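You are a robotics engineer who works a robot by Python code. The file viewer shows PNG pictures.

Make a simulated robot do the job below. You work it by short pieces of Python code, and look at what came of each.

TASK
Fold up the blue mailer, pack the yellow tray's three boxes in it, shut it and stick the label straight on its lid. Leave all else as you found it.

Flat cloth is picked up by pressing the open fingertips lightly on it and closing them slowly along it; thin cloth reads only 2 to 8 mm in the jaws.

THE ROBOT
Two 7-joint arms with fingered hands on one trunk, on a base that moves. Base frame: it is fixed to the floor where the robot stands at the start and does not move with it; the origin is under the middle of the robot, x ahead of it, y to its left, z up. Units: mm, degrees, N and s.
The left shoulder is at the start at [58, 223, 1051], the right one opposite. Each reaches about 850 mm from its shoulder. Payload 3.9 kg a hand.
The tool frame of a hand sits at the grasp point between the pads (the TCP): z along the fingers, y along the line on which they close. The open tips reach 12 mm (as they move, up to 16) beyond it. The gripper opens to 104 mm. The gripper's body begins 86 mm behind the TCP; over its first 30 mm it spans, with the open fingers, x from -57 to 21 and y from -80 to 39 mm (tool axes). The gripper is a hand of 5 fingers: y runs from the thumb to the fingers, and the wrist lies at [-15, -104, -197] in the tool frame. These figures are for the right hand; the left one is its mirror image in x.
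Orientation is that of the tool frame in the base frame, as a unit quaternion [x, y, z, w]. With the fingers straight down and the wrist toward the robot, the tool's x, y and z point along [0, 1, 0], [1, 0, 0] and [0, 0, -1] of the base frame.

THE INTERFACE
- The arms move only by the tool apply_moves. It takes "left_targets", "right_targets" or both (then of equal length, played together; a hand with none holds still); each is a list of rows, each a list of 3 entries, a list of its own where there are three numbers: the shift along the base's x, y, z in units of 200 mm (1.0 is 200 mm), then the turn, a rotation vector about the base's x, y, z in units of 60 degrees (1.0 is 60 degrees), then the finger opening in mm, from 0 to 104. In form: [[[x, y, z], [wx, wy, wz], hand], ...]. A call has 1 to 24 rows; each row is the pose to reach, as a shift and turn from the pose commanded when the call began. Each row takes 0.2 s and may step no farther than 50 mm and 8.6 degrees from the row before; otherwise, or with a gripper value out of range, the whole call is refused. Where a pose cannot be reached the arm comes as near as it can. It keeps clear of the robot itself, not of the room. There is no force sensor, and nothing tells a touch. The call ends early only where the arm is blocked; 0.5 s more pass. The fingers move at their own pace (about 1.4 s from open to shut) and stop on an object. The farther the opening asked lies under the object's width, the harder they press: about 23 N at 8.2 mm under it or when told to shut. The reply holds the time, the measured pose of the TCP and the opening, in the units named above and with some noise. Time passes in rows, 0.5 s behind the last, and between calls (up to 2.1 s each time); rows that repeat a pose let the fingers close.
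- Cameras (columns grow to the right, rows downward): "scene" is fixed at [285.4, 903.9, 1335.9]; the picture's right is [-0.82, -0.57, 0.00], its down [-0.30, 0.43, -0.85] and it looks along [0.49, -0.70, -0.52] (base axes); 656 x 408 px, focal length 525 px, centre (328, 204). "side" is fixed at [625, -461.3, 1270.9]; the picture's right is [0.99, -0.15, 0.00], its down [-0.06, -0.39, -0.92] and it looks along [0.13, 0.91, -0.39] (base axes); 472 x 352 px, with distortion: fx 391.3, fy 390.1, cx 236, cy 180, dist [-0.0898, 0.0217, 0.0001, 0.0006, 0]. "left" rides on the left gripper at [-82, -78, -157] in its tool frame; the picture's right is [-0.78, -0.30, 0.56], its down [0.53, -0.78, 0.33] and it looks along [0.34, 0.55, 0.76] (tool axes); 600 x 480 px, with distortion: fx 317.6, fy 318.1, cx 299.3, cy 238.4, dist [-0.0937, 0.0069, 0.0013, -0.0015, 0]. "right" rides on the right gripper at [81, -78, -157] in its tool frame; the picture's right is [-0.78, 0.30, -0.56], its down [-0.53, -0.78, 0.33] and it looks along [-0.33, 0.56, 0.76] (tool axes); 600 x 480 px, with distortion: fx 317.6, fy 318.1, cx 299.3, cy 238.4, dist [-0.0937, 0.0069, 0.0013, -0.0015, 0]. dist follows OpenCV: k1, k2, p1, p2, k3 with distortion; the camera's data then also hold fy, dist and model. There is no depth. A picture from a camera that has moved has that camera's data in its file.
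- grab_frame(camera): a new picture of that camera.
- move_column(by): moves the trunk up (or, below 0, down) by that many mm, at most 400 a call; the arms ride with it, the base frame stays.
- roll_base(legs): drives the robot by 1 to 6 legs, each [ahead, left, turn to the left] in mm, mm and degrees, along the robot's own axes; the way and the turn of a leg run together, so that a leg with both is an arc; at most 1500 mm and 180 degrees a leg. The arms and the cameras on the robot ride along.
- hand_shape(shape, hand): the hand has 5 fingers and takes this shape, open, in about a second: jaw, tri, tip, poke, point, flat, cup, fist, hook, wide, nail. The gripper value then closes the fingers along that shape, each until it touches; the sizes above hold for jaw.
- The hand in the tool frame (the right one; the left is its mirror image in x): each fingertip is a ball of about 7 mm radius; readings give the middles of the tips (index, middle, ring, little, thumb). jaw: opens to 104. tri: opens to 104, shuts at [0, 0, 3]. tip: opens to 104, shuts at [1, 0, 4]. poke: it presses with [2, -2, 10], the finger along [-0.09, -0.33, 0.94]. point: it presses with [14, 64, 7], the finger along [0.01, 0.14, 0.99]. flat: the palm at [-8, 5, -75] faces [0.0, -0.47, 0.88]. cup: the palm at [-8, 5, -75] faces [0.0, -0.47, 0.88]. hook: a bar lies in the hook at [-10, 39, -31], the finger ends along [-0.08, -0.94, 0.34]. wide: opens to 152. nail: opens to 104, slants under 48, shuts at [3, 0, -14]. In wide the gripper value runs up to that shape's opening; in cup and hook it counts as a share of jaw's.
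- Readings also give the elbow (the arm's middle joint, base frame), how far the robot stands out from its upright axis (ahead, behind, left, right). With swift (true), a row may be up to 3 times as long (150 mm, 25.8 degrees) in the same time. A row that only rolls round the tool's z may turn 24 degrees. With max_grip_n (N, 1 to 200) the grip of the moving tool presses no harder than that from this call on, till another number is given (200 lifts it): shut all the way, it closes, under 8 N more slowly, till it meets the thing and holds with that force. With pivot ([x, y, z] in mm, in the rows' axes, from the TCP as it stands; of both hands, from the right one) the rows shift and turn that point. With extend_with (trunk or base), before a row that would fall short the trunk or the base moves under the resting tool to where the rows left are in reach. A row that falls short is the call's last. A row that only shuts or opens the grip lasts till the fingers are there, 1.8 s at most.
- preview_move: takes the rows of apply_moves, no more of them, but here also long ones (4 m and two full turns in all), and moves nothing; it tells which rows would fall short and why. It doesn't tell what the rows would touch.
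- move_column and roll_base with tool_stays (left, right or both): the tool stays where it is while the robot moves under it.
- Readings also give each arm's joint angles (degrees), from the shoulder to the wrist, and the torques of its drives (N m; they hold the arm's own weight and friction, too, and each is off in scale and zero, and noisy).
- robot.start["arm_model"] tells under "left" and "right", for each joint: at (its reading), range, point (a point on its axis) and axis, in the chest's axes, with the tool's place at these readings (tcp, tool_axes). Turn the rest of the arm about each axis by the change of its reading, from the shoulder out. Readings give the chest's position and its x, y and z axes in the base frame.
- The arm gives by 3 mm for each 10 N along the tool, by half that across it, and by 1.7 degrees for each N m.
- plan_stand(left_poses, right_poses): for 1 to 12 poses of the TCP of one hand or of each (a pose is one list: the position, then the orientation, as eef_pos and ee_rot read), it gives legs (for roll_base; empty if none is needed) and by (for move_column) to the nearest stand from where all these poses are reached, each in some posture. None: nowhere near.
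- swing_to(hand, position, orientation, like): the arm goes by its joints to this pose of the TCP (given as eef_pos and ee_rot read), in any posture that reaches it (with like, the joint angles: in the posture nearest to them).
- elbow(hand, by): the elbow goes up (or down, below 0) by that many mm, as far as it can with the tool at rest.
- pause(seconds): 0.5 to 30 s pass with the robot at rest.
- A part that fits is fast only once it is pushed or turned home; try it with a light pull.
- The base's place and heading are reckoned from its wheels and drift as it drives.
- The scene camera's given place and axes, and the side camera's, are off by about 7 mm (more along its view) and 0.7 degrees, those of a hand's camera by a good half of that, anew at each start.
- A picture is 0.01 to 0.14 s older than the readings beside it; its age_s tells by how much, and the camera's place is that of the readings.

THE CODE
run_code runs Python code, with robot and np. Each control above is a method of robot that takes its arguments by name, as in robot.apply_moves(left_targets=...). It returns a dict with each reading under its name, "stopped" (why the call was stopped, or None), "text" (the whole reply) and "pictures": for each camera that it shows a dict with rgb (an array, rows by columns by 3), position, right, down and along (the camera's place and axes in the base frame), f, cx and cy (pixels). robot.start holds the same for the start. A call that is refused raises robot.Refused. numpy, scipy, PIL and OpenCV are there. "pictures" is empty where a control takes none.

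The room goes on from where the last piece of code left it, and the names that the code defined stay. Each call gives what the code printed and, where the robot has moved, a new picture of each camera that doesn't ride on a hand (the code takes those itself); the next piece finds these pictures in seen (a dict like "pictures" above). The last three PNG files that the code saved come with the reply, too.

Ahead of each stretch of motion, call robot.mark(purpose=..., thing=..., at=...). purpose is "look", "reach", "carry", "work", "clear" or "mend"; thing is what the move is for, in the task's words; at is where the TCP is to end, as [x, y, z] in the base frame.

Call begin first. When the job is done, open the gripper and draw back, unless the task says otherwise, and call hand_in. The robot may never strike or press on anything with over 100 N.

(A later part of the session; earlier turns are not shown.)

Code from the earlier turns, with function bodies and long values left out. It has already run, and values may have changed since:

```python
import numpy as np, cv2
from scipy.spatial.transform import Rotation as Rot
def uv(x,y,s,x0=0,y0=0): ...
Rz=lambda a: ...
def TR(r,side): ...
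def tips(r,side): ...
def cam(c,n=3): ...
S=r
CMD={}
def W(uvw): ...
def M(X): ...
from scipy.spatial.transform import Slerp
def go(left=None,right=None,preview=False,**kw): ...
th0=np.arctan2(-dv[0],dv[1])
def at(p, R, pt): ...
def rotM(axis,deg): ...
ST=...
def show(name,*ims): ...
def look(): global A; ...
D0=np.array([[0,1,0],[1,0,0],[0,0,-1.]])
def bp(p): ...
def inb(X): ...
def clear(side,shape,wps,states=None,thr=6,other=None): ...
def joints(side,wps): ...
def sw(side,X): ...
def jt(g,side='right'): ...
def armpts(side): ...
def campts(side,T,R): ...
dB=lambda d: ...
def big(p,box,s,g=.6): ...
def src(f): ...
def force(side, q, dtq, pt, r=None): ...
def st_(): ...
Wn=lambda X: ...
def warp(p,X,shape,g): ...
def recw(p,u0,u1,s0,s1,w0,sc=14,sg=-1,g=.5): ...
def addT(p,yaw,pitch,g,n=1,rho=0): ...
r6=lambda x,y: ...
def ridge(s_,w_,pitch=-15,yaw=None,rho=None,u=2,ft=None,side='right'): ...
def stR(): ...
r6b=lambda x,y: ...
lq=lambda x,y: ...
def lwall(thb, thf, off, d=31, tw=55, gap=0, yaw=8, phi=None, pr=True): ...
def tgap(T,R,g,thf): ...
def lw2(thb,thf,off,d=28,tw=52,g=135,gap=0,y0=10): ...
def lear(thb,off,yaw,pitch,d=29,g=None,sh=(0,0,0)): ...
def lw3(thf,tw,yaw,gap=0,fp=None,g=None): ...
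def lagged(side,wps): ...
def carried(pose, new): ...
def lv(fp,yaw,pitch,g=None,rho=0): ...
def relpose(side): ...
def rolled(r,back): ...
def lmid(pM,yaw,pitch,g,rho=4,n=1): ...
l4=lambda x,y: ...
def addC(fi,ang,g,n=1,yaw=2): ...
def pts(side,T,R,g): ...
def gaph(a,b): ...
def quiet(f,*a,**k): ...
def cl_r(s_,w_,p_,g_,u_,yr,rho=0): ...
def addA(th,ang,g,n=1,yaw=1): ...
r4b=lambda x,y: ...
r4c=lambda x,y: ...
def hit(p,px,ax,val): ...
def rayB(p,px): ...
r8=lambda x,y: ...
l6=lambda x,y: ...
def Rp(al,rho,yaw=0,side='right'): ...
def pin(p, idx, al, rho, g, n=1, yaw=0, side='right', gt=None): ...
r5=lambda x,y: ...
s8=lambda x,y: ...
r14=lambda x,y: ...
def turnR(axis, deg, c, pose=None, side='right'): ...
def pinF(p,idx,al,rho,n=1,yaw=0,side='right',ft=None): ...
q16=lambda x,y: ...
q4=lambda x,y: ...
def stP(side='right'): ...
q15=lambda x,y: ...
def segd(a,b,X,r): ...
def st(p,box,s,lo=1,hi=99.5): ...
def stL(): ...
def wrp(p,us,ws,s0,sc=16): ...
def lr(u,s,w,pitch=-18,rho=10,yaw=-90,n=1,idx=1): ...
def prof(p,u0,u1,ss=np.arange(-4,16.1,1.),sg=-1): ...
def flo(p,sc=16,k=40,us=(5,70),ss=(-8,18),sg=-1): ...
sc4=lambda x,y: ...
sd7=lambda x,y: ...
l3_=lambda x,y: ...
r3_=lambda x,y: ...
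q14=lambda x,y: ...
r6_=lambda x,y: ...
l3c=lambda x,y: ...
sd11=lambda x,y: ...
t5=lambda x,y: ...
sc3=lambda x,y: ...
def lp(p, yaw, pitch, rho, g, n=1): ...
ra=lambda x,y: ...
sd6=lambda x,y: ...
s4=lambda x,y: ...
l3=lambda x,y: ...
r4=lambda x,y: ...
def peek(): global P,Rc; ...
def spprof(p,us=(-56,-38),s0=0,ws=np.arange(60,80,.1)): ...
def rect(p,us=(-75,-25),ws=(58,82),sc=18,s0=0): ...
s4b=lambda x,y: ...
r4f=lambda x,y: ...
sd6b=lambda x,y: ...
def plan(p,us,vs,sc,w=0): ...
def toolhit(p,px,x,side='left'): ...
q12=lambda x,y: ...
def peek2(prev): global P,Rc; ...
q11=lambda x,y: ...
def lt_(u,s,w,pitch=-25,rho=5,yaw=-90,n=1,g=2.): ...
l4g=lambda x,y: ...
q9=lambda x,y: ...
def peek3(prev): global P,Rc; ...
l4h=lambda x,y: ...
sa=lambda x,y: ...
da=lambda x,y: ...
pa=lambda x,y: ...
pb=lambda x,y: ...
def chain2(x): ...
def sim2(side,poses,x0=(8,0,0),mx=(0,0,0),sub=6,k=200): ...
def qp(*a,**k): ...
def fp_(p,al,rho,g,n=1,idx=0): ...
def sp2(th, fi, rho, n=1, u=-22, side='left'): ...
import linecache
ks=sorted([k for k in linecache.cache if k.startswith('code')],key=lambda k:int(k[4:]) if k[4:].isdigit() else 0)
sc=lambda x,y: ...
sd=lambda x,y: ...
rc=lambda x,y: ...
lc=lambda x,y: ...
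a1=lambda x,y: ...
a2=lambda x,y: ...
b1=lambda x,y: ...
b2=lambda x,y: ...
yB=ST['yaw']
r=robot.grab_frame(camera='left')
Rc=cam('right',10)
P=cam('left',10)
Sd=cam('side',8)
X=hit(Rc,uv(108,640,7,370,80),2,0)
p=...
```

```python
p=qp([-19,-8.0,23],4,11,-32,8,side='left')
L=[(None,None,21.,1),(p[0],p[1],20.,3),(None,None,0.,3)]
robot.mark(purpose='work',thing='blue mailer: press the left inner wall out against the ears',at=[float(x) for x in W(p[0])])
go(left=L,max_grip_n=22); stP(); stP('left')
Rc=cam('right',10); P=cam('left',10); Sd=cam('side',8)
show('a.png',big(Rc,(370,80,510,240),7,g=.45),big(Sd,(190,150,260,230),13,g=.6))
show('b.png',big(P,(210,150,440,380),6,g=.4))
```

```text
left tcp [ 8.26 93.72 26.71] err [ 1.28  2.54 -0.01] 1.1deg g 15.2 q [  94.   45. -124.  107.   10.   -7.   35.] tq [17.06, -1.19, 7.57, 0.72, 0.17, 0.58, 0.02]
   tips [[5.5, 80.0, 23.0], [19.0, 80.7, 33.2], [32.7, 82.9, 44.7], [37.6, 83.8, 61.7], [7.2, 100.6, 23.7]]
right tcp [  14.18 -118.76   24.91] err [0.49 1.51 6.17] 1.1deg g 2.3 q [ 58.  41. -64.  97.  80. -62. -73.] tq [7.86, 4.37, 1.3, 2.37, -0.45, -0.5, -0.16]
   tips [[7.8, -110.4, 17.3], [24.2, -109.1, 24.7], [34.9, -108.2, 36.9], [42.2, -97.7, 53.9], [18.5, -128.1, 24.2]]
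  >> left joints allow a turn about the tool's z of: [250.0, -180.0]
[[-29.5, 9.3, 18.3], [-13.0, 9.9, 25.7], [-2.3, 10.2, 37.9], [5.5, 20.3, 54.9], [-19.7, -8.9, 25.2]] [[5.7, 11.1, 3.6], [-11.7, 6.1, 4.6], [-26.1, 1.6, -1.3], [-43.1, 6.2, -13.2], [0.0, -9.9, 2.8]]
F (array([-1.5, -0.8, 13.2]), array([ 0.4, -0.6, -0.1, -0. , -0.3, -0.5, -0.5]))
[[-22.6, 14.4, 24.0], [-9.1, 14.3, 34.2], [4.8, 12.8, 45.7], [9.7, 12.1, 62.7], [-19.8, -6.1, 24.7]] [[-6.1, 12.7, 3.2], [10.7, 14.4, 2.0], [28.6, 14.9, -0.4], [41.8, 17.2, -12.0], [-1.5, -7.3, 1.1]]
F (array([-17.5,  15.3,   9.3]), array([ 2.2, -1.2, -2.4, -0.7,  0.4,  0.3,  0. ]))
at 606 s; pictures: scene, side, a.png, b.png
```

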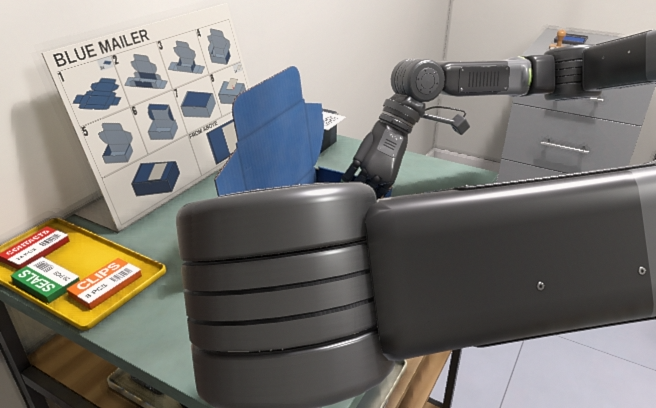

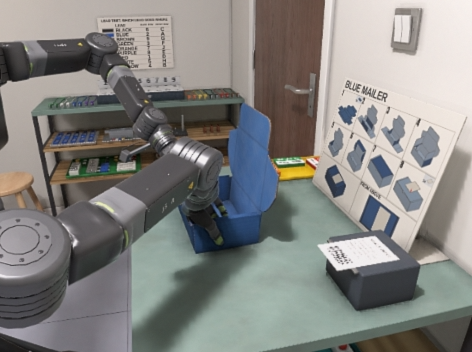

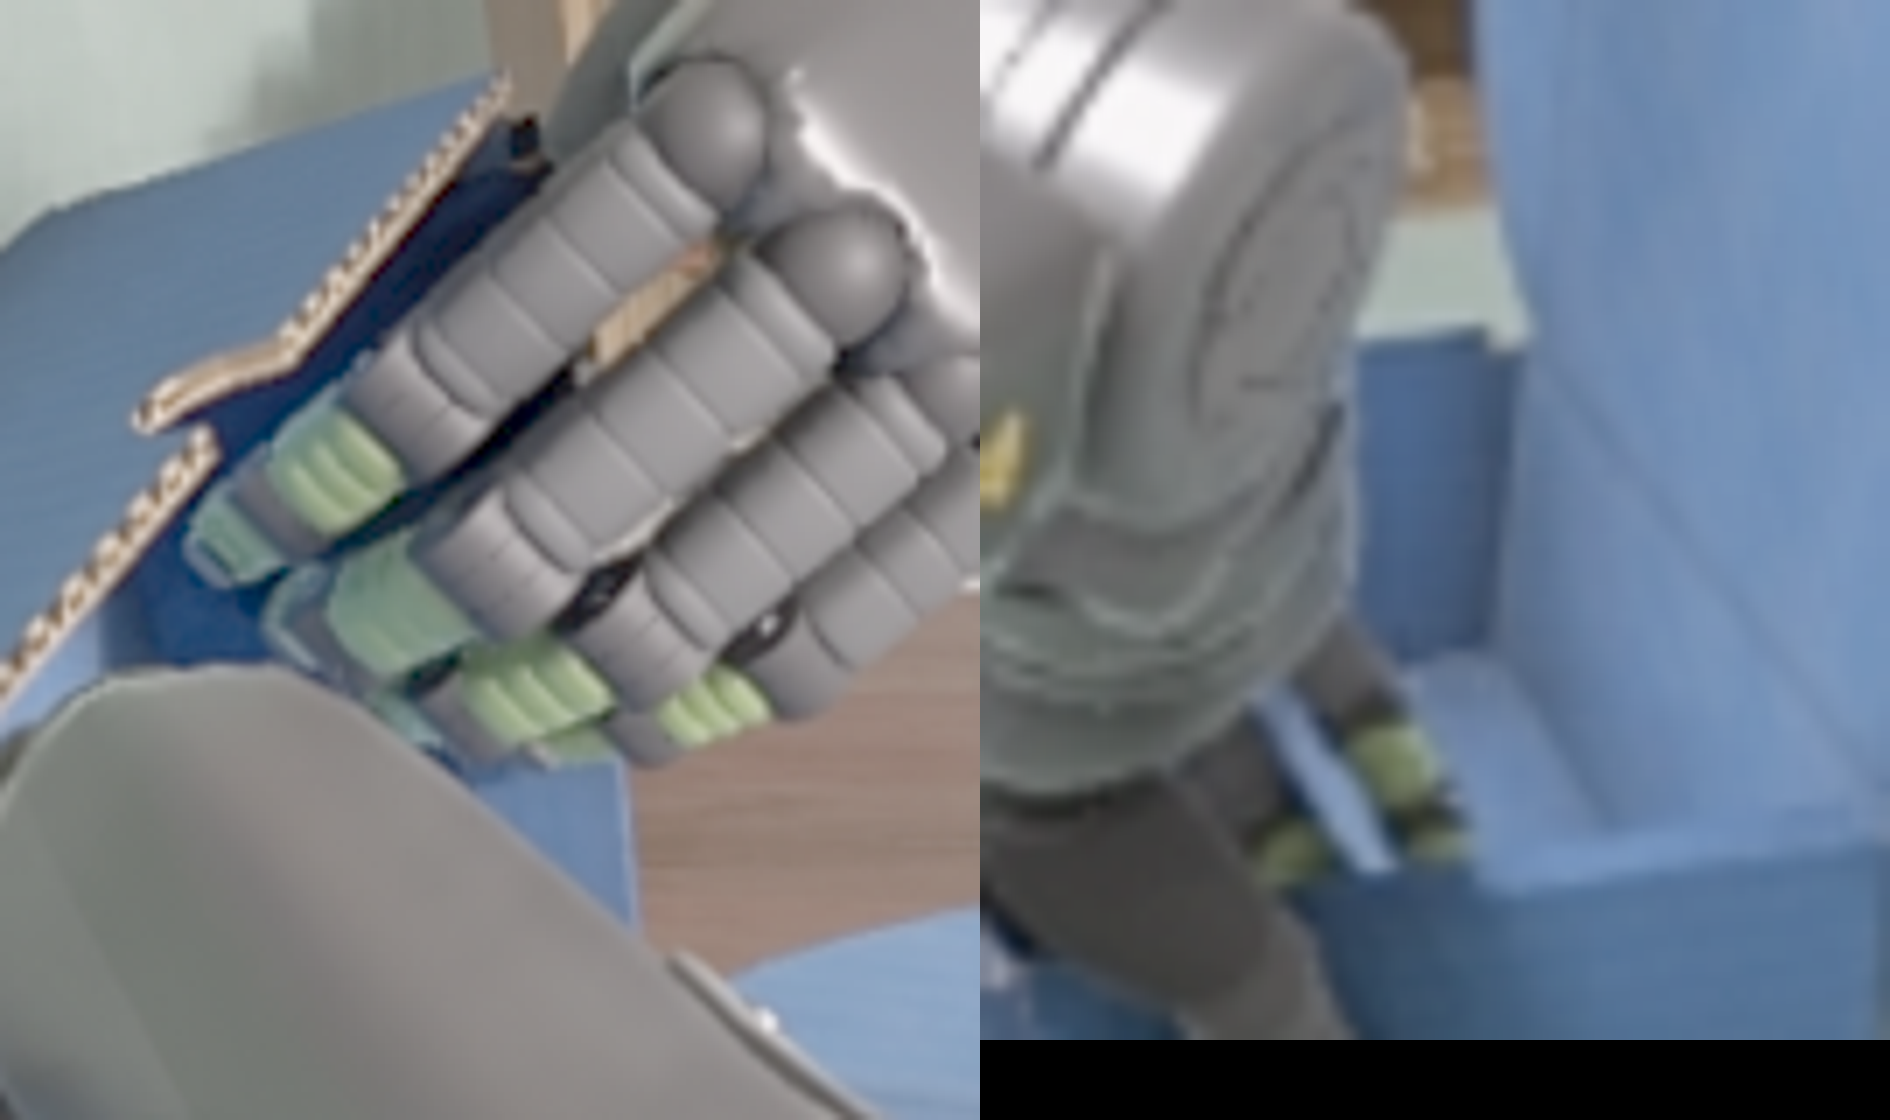

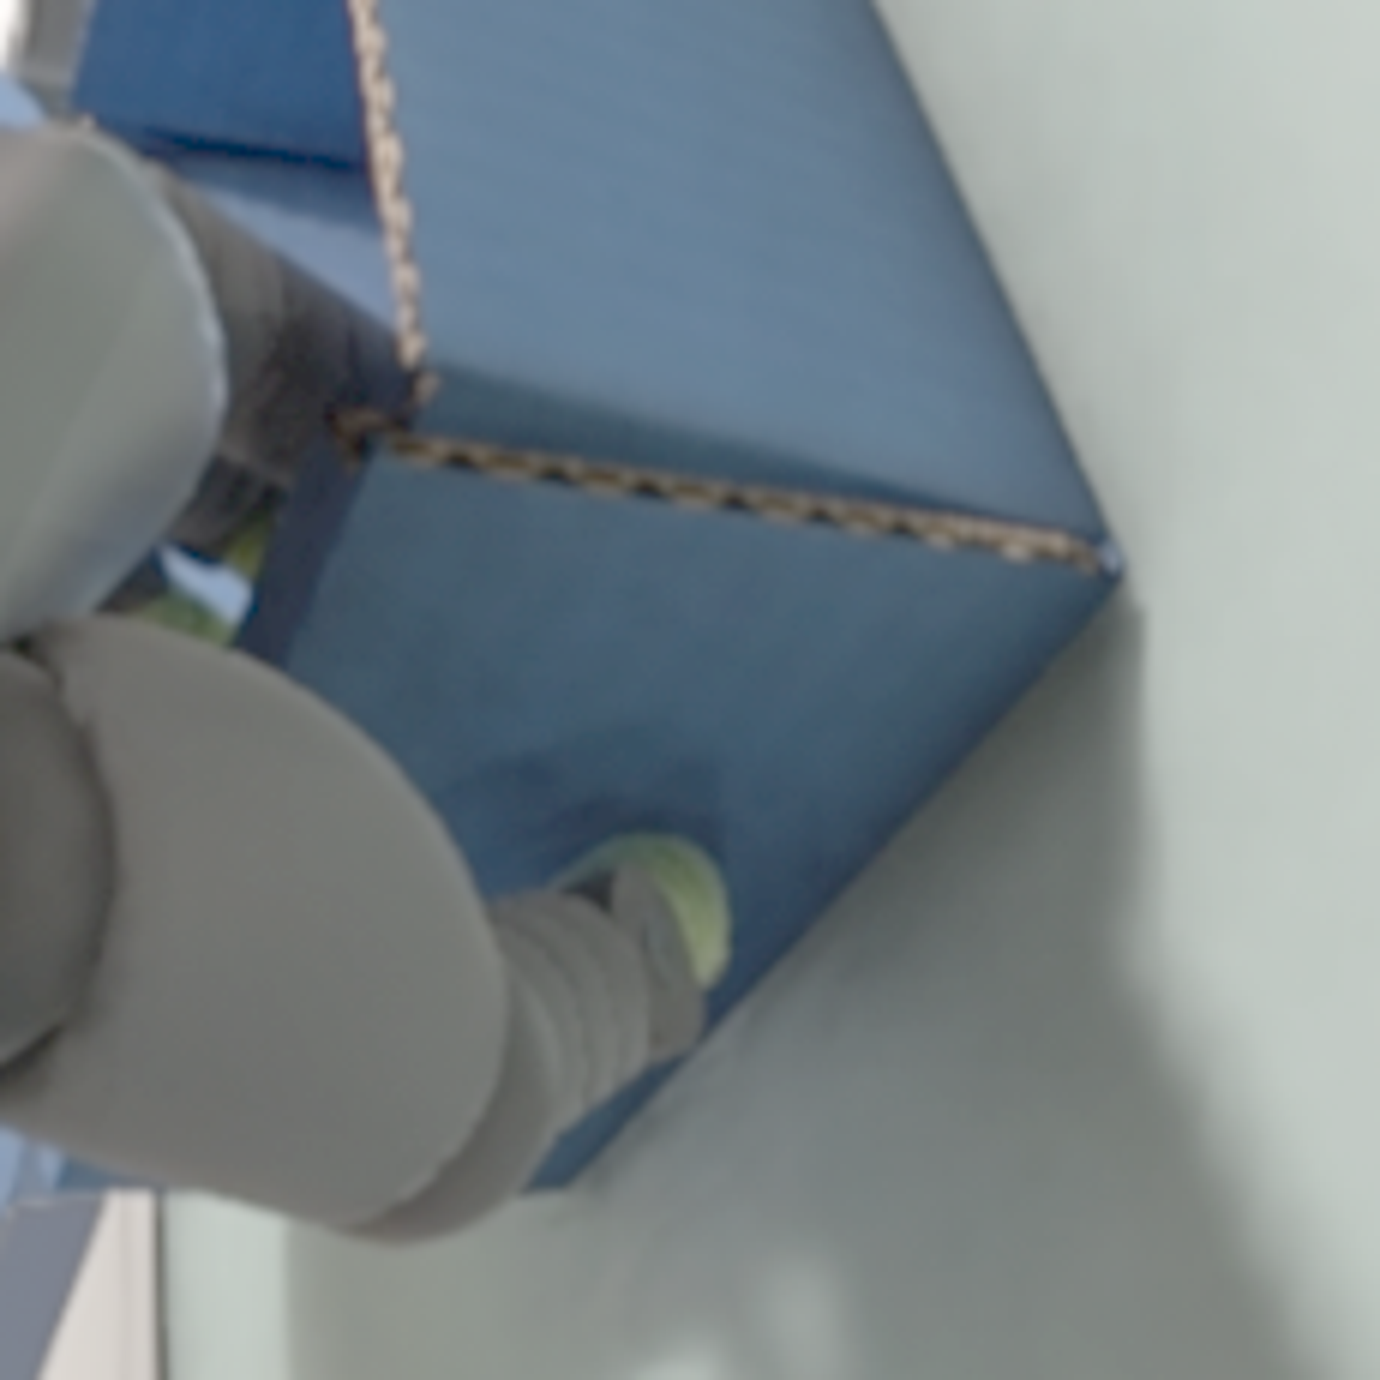

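```python
FR0=jt(5,'right')
def rt_(u,s,w,pitch=-25,rho=6,yaw=90,n=1,g=5.5):
    R=Rz(th0)@Rz(np.radians(yB))@rotM([0,1,0],-rho)@Rot.from_euler('ZY',[yaw,-pitch],degrees=True).as_matrix()@D0
    T=at(bp([u,107-s,w-1]),R,FR0[4]); X=T+FR0@(Rz(th0).T@R).T; print(np.c_[inb(X)[:,0],sw('left',X)].round(1).tolist()); return T,R,g,n
ST.update(outL=90,spL=80,inL=100,earLF=90,earLB=90)
T=M(CMD['right'][0]); e=rt_(21,4,92)
Rm=Slerp([0,1],Rot.from_matrix([CMD['right'][1],e[1]]))
Rr=[(T+dB([0,1,4]),None,30.,1),(T+dB([0,4,50]),Rm(.1).as_matrix(),30.,2),(T+dB([6,25,90]),Rm(.35).as_matrix(),24.,2),(e[0]+dB([-6,-70,25]),Rm(.9).as_matrix(),8.,4),(e[0]+dB([0,-15,12]),e[1],5.5,2),e[:3]+(2,)]
XL,rL=armpts('left'); cL_,crl=campts('left',M(TR(S,'left')[0]),TR(S,'left')[1]); XL=np.vstack([XL,cL_]); rL=np.r_[rL,crl]
clear('right','jaw',Rr,None,thr=12,other=(XL,rL)); joints('right',Rr); go(right=Rr,preview=True)
```

```text
[[16.0, -13.7, 82.1], [32.9, -13.7, 83.8], [48.5, -16.3, 88.7], [62.4, -23.1, 100.6], [21.0, 4.0, 92.0]]
0 wp 0 {'base': (4.7, 'i2'), 'front': (-2.5, 'i1'), 'earRF': (-0.8, 'i2'), 'outR': (1.5, 'i2'), 'spR': (6.4, 'palm'), 'inR': (-7.4, 'i2'), 'table': (6.7, 'i2')}
1 wp 1 {'front': (1.6, 'i1'), 'earRF': (9.9, 'i2'), 'inR': (3.1, 'i2'), 'outR': (11.7, 't2')}
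2 wp 1 {'front': (11.9, 'i1'), 'earRF': (11.4, 'i2'), 'outR': (10.8, 't2'), 'inR': (4.2, 'i2'), 'spR': (10.3, 'i2')}
3 wp 2 {'outR': (9.2, 't2'), 'spR': (9.5, 't2'), 'inR': (7.9, 'i2')}
4 wp 2 {}
5 wp 3 {}
6 wp 3 {}
7 wp 3 {}
8 wp 3 {}
9 wp 4 {'hand': (6.3, 'i2')}
10 wp 4 {'hand': (4.7, 'i2'), 'dustL': (9.5, 'l2')}
11 wp 5 {'dustL': (8.8, 'l2'), 'hand': (8.7, 'i2'), 'spL': (10.1, 'i2'), 'outL': (10.8, 'i2')}
12 wp 5 {'outL': (9.4, 'i2'), 'spL': (9.2, 'i2'), 'dustL': (8.1, 'l2'), 'hand': (9.5, 't2')}
0 [58, 41, -65, 97, 79, -62, -73] 0.0 [-245. -423.  211.]
1 [62, 41, -67, 98, 80, -64, -69] 0.0 [-237. -424.  226.]
2 [67, 41, -68, 99, 81, -65, -65] 0.0 [-228. -424.  243.]
3 [72, 39, -72, 98, 82, -68, -58] 0.0 [-211. -413.  264.]
4 [78, 36, -75, 96, 84, -70, -52] 0.0 [-195. -399.  286.]
5 [81, 29, -79, 91, 83, -72, -46] 0.0 [-173. -364.  296.]
6 [84, 22, -81, 84, 83, -74, -41] 0.0 [-156. -325.  306.]
7 [86, 14, -83, 76, 84, -76, -38] 0.0 [-144. -283.  315.]
8 [87, 6, -84, 66, 85, -78, -36] 0.0 [-138. -236.  322.]
9 [87, 0, -84, 59, 84, -78, -36] 0.0 [-138. -202.  320.]
10 [86, -7, -83, 50, 83, -79, -37] 0.0 [-143. -164.  318.]
11 [86, -8, -83, 48, 82, -78, -38] 0.0 [-145. -155.  314.]
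12 [85, -10, -83, 46, 82, -78, -38] 0.0 [-147. -146.  311.]
13 rows: every row is in reach
right fingertips at the last pose, as now bent (base frame): [[699.0, 438.0, 903.0], [717.0, 436.0, 907.0], [731.0, 437.0, 915.0], [745.0, 447.0, 925.0], [707.0, 420.0, 913.0]]
at 606 s; pictures: scene, side
```

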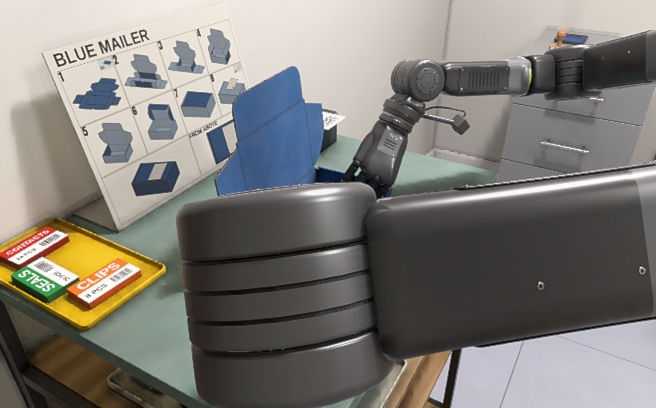

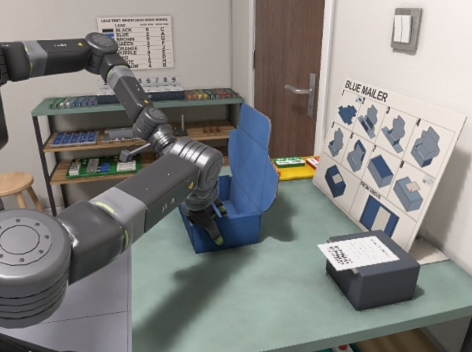

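```python
Rr=[(T+dB([0,1,4]),None,30.,1),(T+dB([0,4,50]),Rm(.1).as_matrix(),30.,2),(T+dB([6,25,90]),Rm(.35).as_matrix(),24.,2),(e[0]+dB([-1,-70,25]),Rm(.9).as_matrix(),8.,4),(e[0]+dB([2,-15,10]),e[1],5.5,2),e[:3]+(2,)]
robot.mark(purpose='reach',thing='blue mailer left side wall (its top, with the right thumb)',at=[float(x) for x in W(e[0])])
go(right=Rr,max_grip_n=200); tq_f=np.array(S['right_joint torques'])
def stR():
    X=M(tips(S,'right')); print('R',np.c_[inb(X)[:,0],sw('left',X)].round(1).tolist(),np.round(S['right_fingertips'],1).tolist())
    print('FR',force('right',S['right_joint angles'],np.array(S['right_joint torques'])-tq_f,[0,-8,3])[0])
    X=M(tips(S,'left')); print('L',np.c_[inb(X)[:,0],sw('left',X)].round(1).tolist(),np.round(S['left_fingertips'],1)[:,1].tolist())
stR(); look()
Rc=cam('right',10); P=cam('left',10)
show('l.png',big(Rc,(0,130,400,480),4,g=.45))
```

```text
STOPPED stopped in row 10 (right hand): the arm was blocked; the commanded pose is now the measured one
left tcp [  6.58 115.24  24.01] err [-0.4  24.06 -2.71] 2.7deg g 8.4 q [  95.   47. -126.  108.   11.   -7.   36.] tq [18.3, -10.17, 13.54, 3.47, -0.39, 2.63, -0.18]
   tips [[3.1, 110.6, 21.6], [16.8, 111.8, 29.4], [30.3, 109.2, 40.0], [36.5, 111.7, 58.0], [3.2, 129.7, 15.1]]
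right tcp [ 55.54 -23.53 130.61] err [   7.37 -126.78   41.36] 7.0deg g 18.8 q [ 80.  14. -69.  76.  73. -86. -40.] tq [9.13, -12.48, 2.4, 7.34, 4.29, 2.62, 0.8]
   tips [[50.3, -20.1, 128.2], [66.2, -13.8, 128.2], [81.5, -7.5, 130.5], [93.8, 0.1, 143.7], [70.7, -48.7, 142.5]]
  >> right joints allow a turn about the tool's z of: [110.0, -60.0]
  >> stopped in row 10 (right hand): the arm was blocked; the commanded pose is now the measured one
R [[17.4, 116.6, 129.2], [33.5, 111.0, 129.2], [49.2, 105.5, 131.5], [61.8, 98.5, 144.7], [36.4, 146.1, 143.5]] [[5.2, 4.2, -0.3], [-10.9, 9.7, 0.9], [-27.0, 14.3, 0.0], [-42.4, 15.9, -11.9], [-14.5, -28.1, 2.3]]
FR [0. 0. 0.]
L [[-23.5, -16.2, 22.6], [-9.8, -16.8, 30.4], [3.6, -13.5, 41.0], [10.0, -15.7, 59.0], [-22.5, -35.4, 16.1]] [3.9, 5.2, 10.7, 11.8, -16.0]
at 608 s; pictures: scene, side, a.png, b.png, l.png
```

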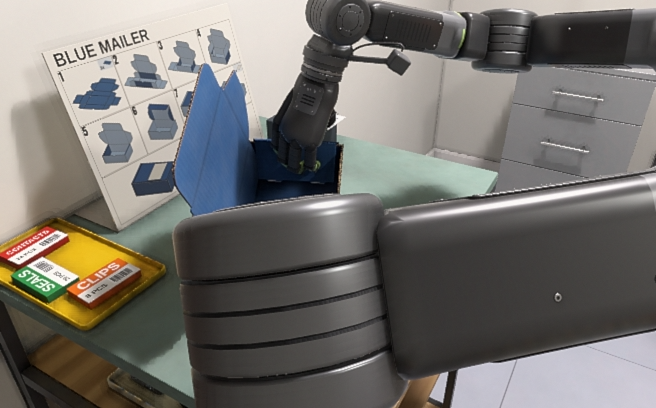

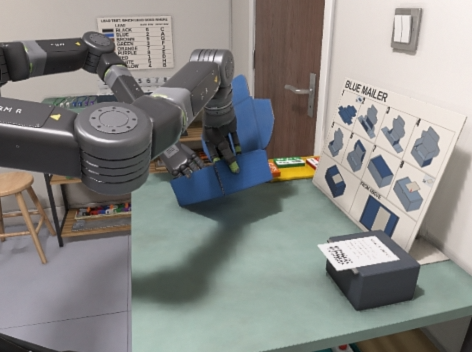

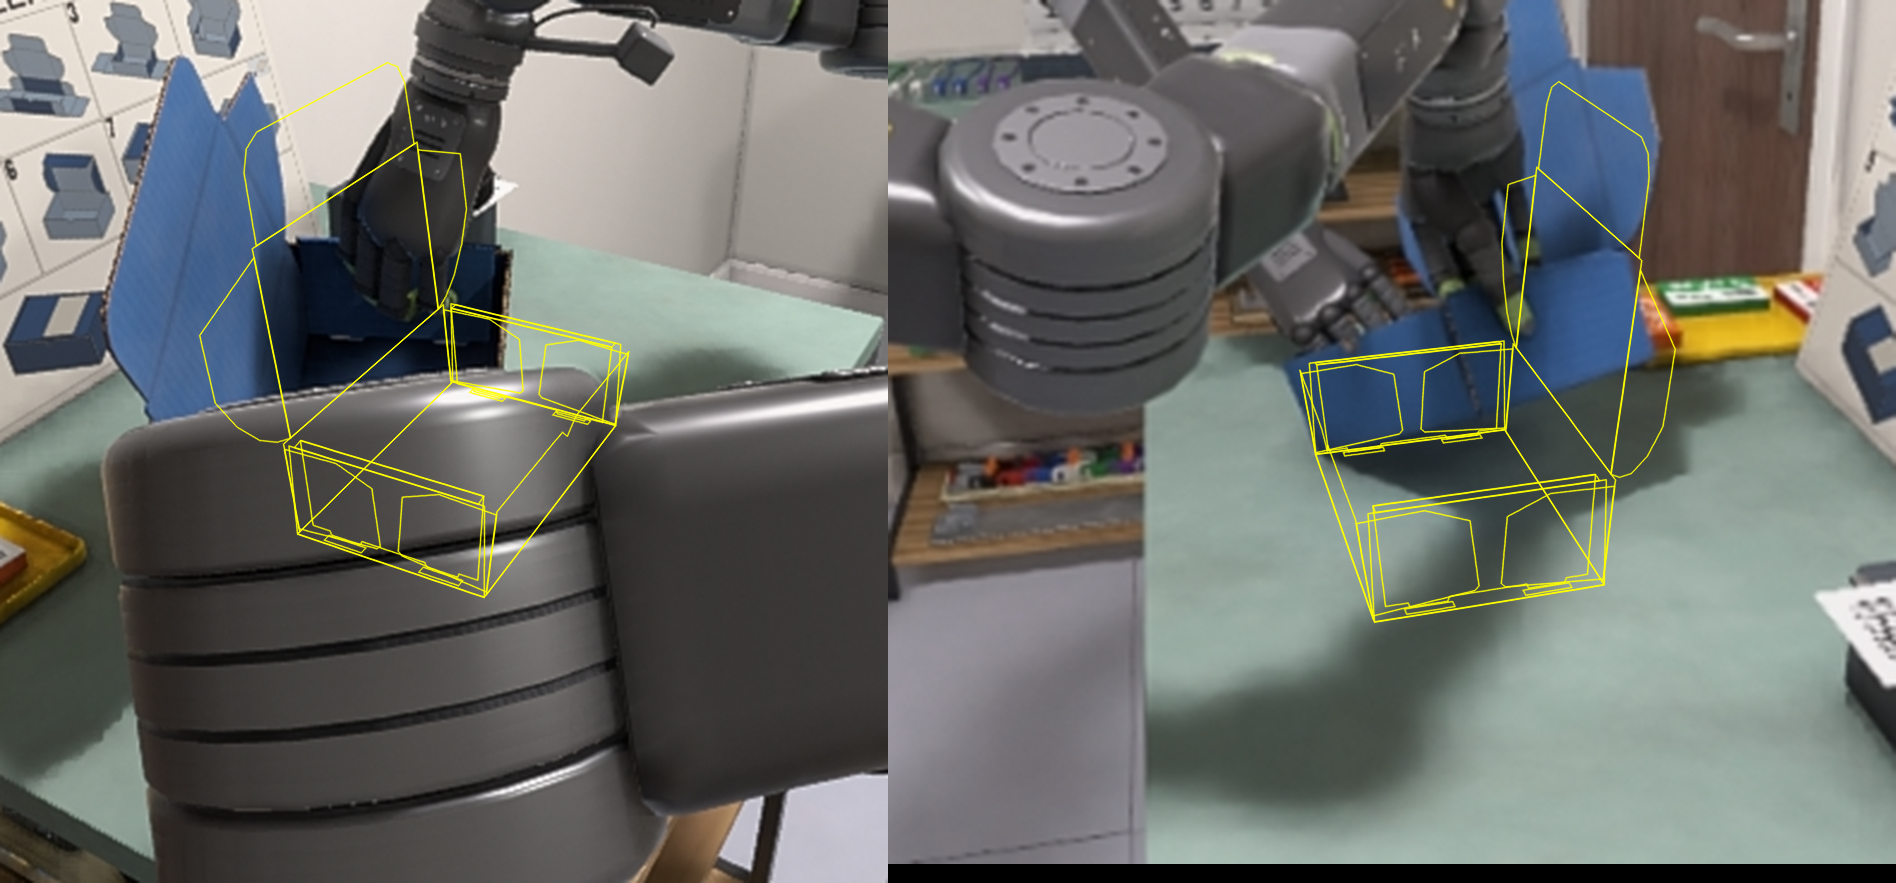

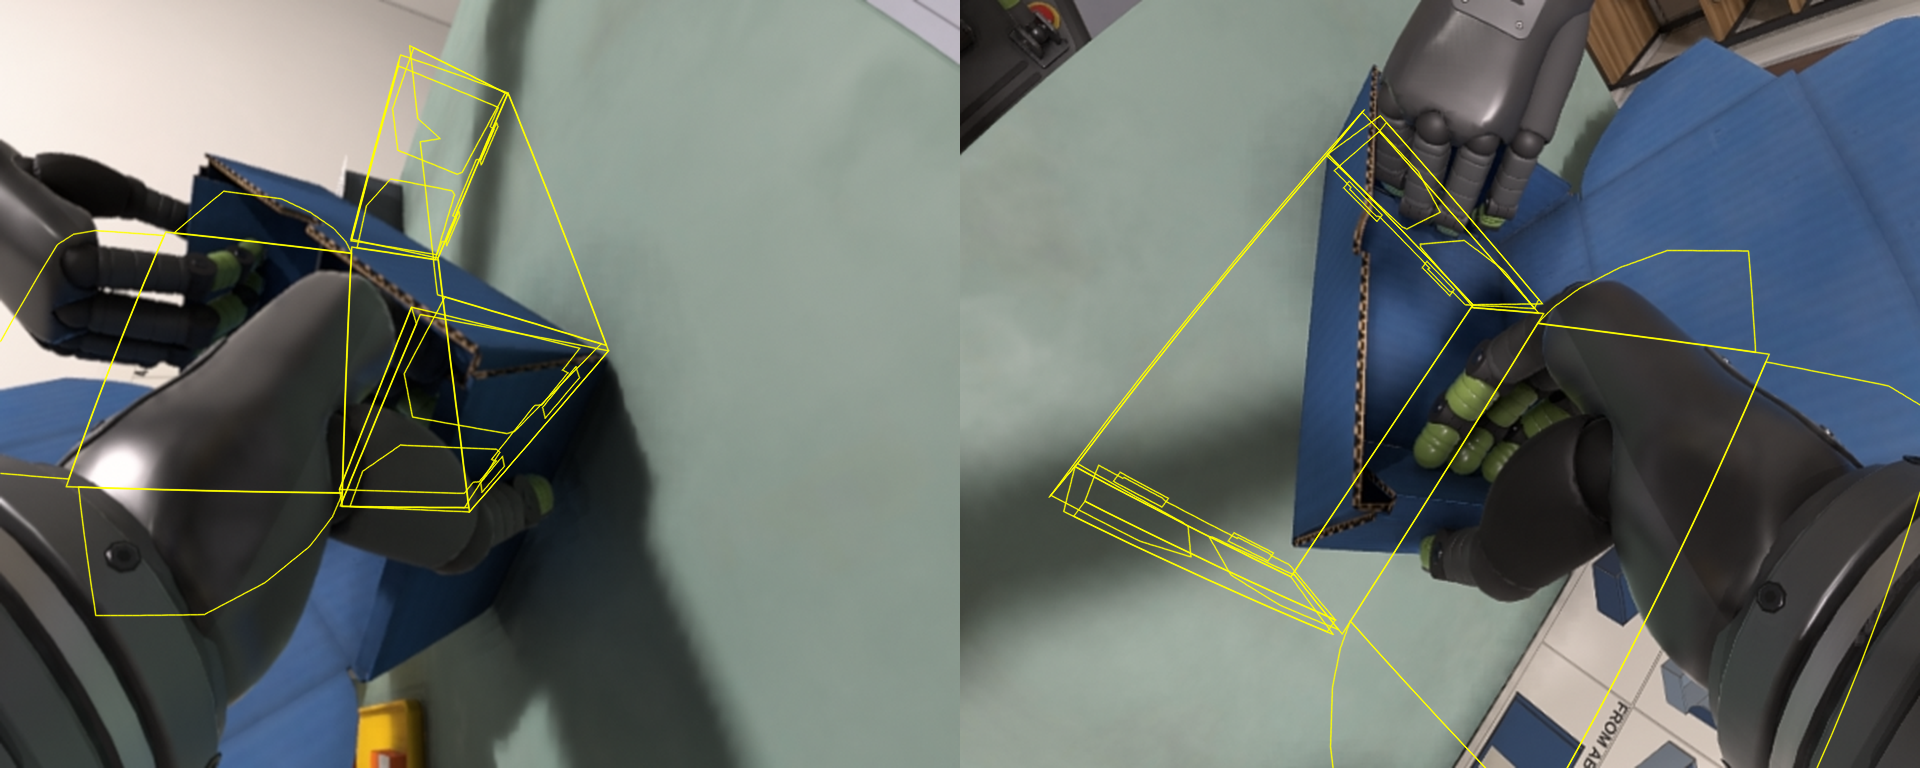

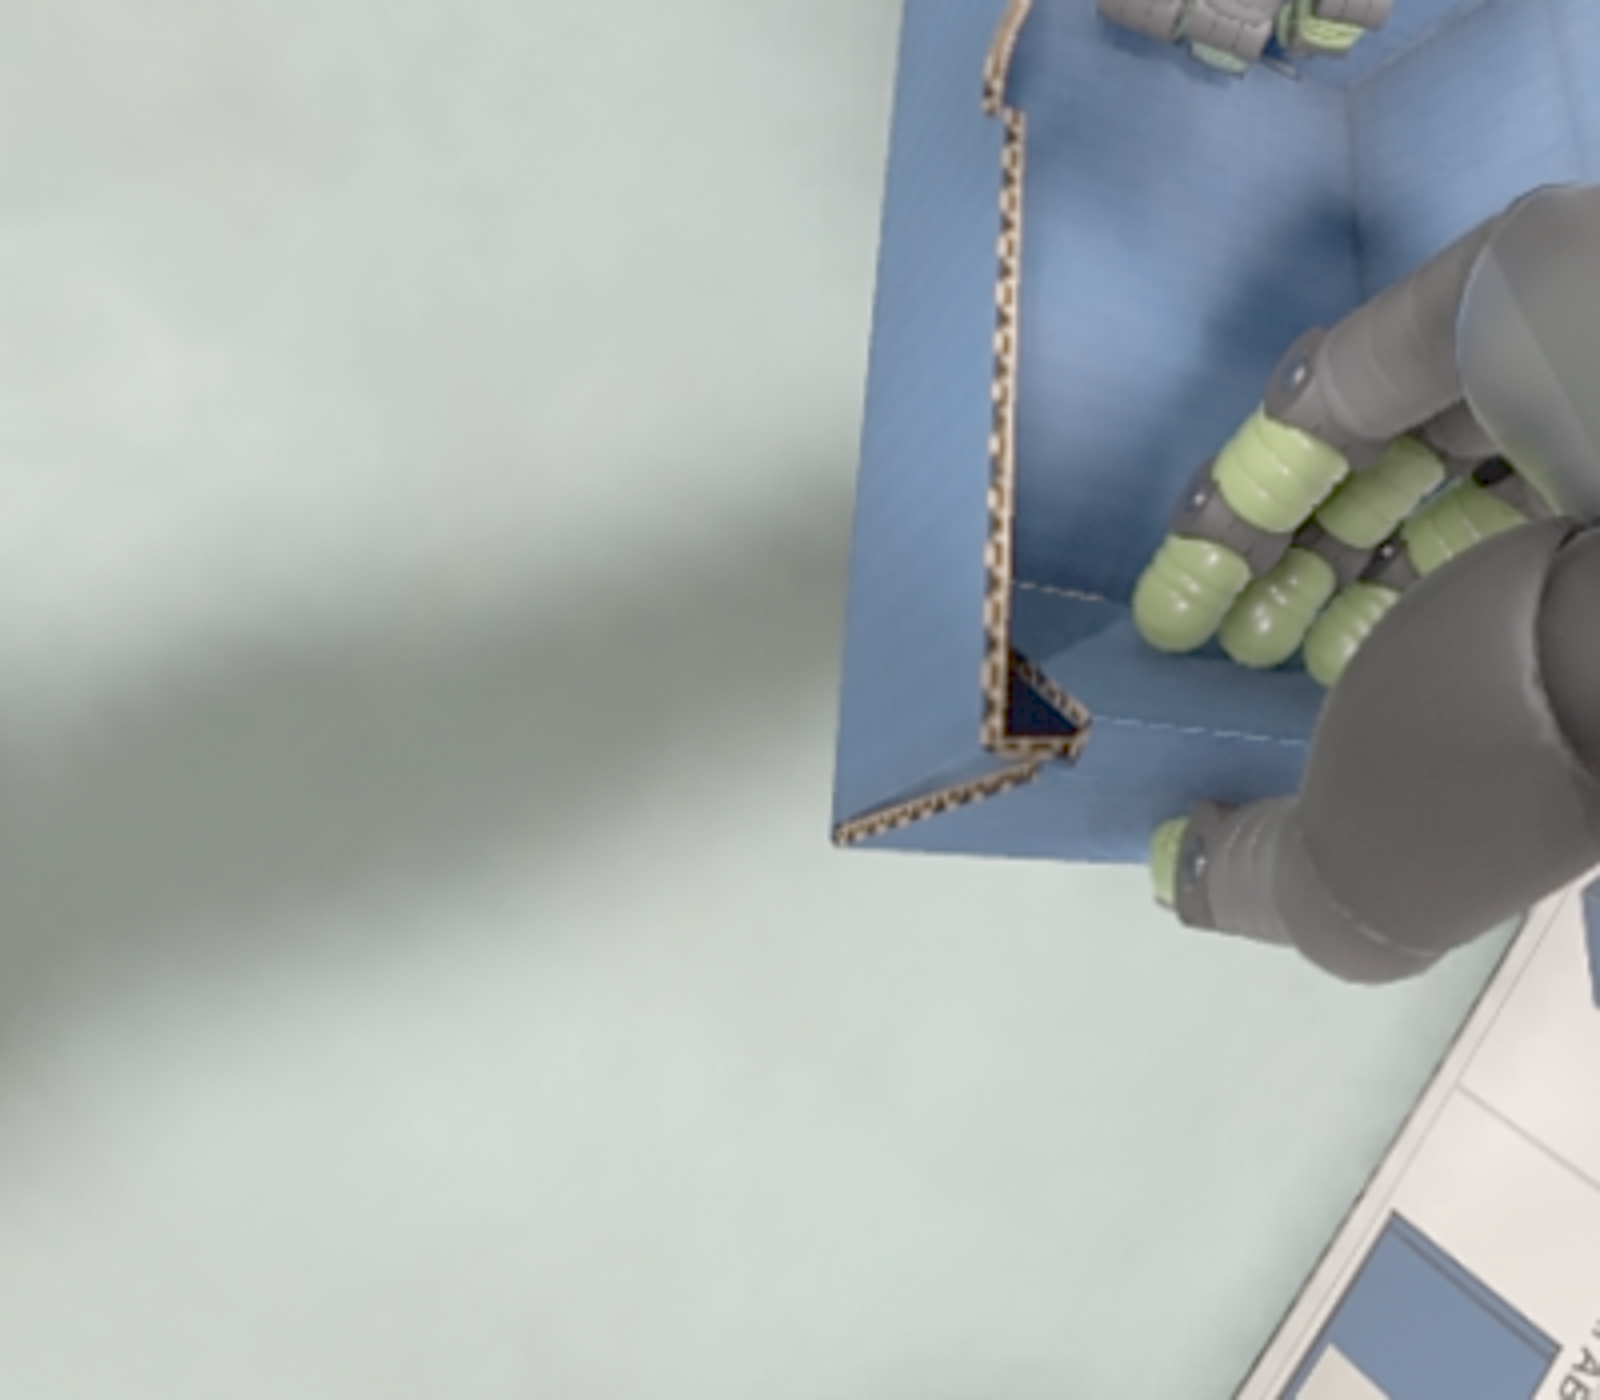

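```python
ST0=dict(ST); print(S['text'][:1500])
Sc=cam('scene',8); Sd=cam('side',8)
show('a.png',big(Sc,(165,50,365,230),5,g=.5),big(Sd,(160,60,290,220),7,g=.6))
show('b.png',big(P,(90,70,410,450),4,g=.45))
show('l.png',big(Rc,(180,10,600,380),4,g=.45))
```

```text
time_s: 607.9
left_eef_pos: [663.1, 438.9, 846.5]
left_ee_rot: [0.954, 0.106, 0.276, 0.057]
left_grip_width: 8.4
left_shape: wide
left_fingertips: [[-4.9, 3.9, 0.6], [10.8, 5.2, 1.2], [27.2, 10.7, -0.3], [42.1, 11.8, -12.3], [-5.1, -16.0, 4.3]]
left_joint angles: [94.6, 47.2, -125.5, 107.5, 10.6, -7.2, 35.5]
left_joint torques: [18.3, -10.17, 13.54, 3.47, -0.39, 2.63, -0.18]
left_elbow: [397.1, 754.2, 1169.0]
right_eef_pos: [723.7, 304.8, 953.1]
right_ee_rot: [-0.074, 0.971, -0.192, 0.119]
right_grip_width: 18.8
right_shape: jaw
right_fingertips: [[5.2, 4.2, -0.3], [-10.9, 9.7, 0.9], [-27.0, 14.3, 0.0], [-42.4, 15.9, -11.9], [-14.5, -28.1, 2.3]]
right_joint angles: [79.8, 13.9, -69.0, 75.7, 72.9, -86.2, -40.3]
right_joint torques: [9.13, -12.48, 2.4, 7.34, 4.29, 2.62, 0.8]
right_elbow: [542.1, 27.0, 1108.3]
right joints allow a turn about the tool's z of: [110.0, -60.0]
trunk travel left (down, up): [-287.0, 104.0]
robot x, y, heading: [184.6, 283.9, 4.8]
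stands out: [589.0, 375.0, 530.0, 361.0]
chest position: [164.8, 283.9, 1172.3]
chest axes: [[0.9956, 0.0846, -0.0412], [-0.0847, 0.9964, 0.0007], [0.0411, 0.0028, 0.9992]]
stopped in row 10 (right hand): the arm was blocked; the commanded pose is now the measured one
at 608 s; pictures: a.png, b.png, l.png
```

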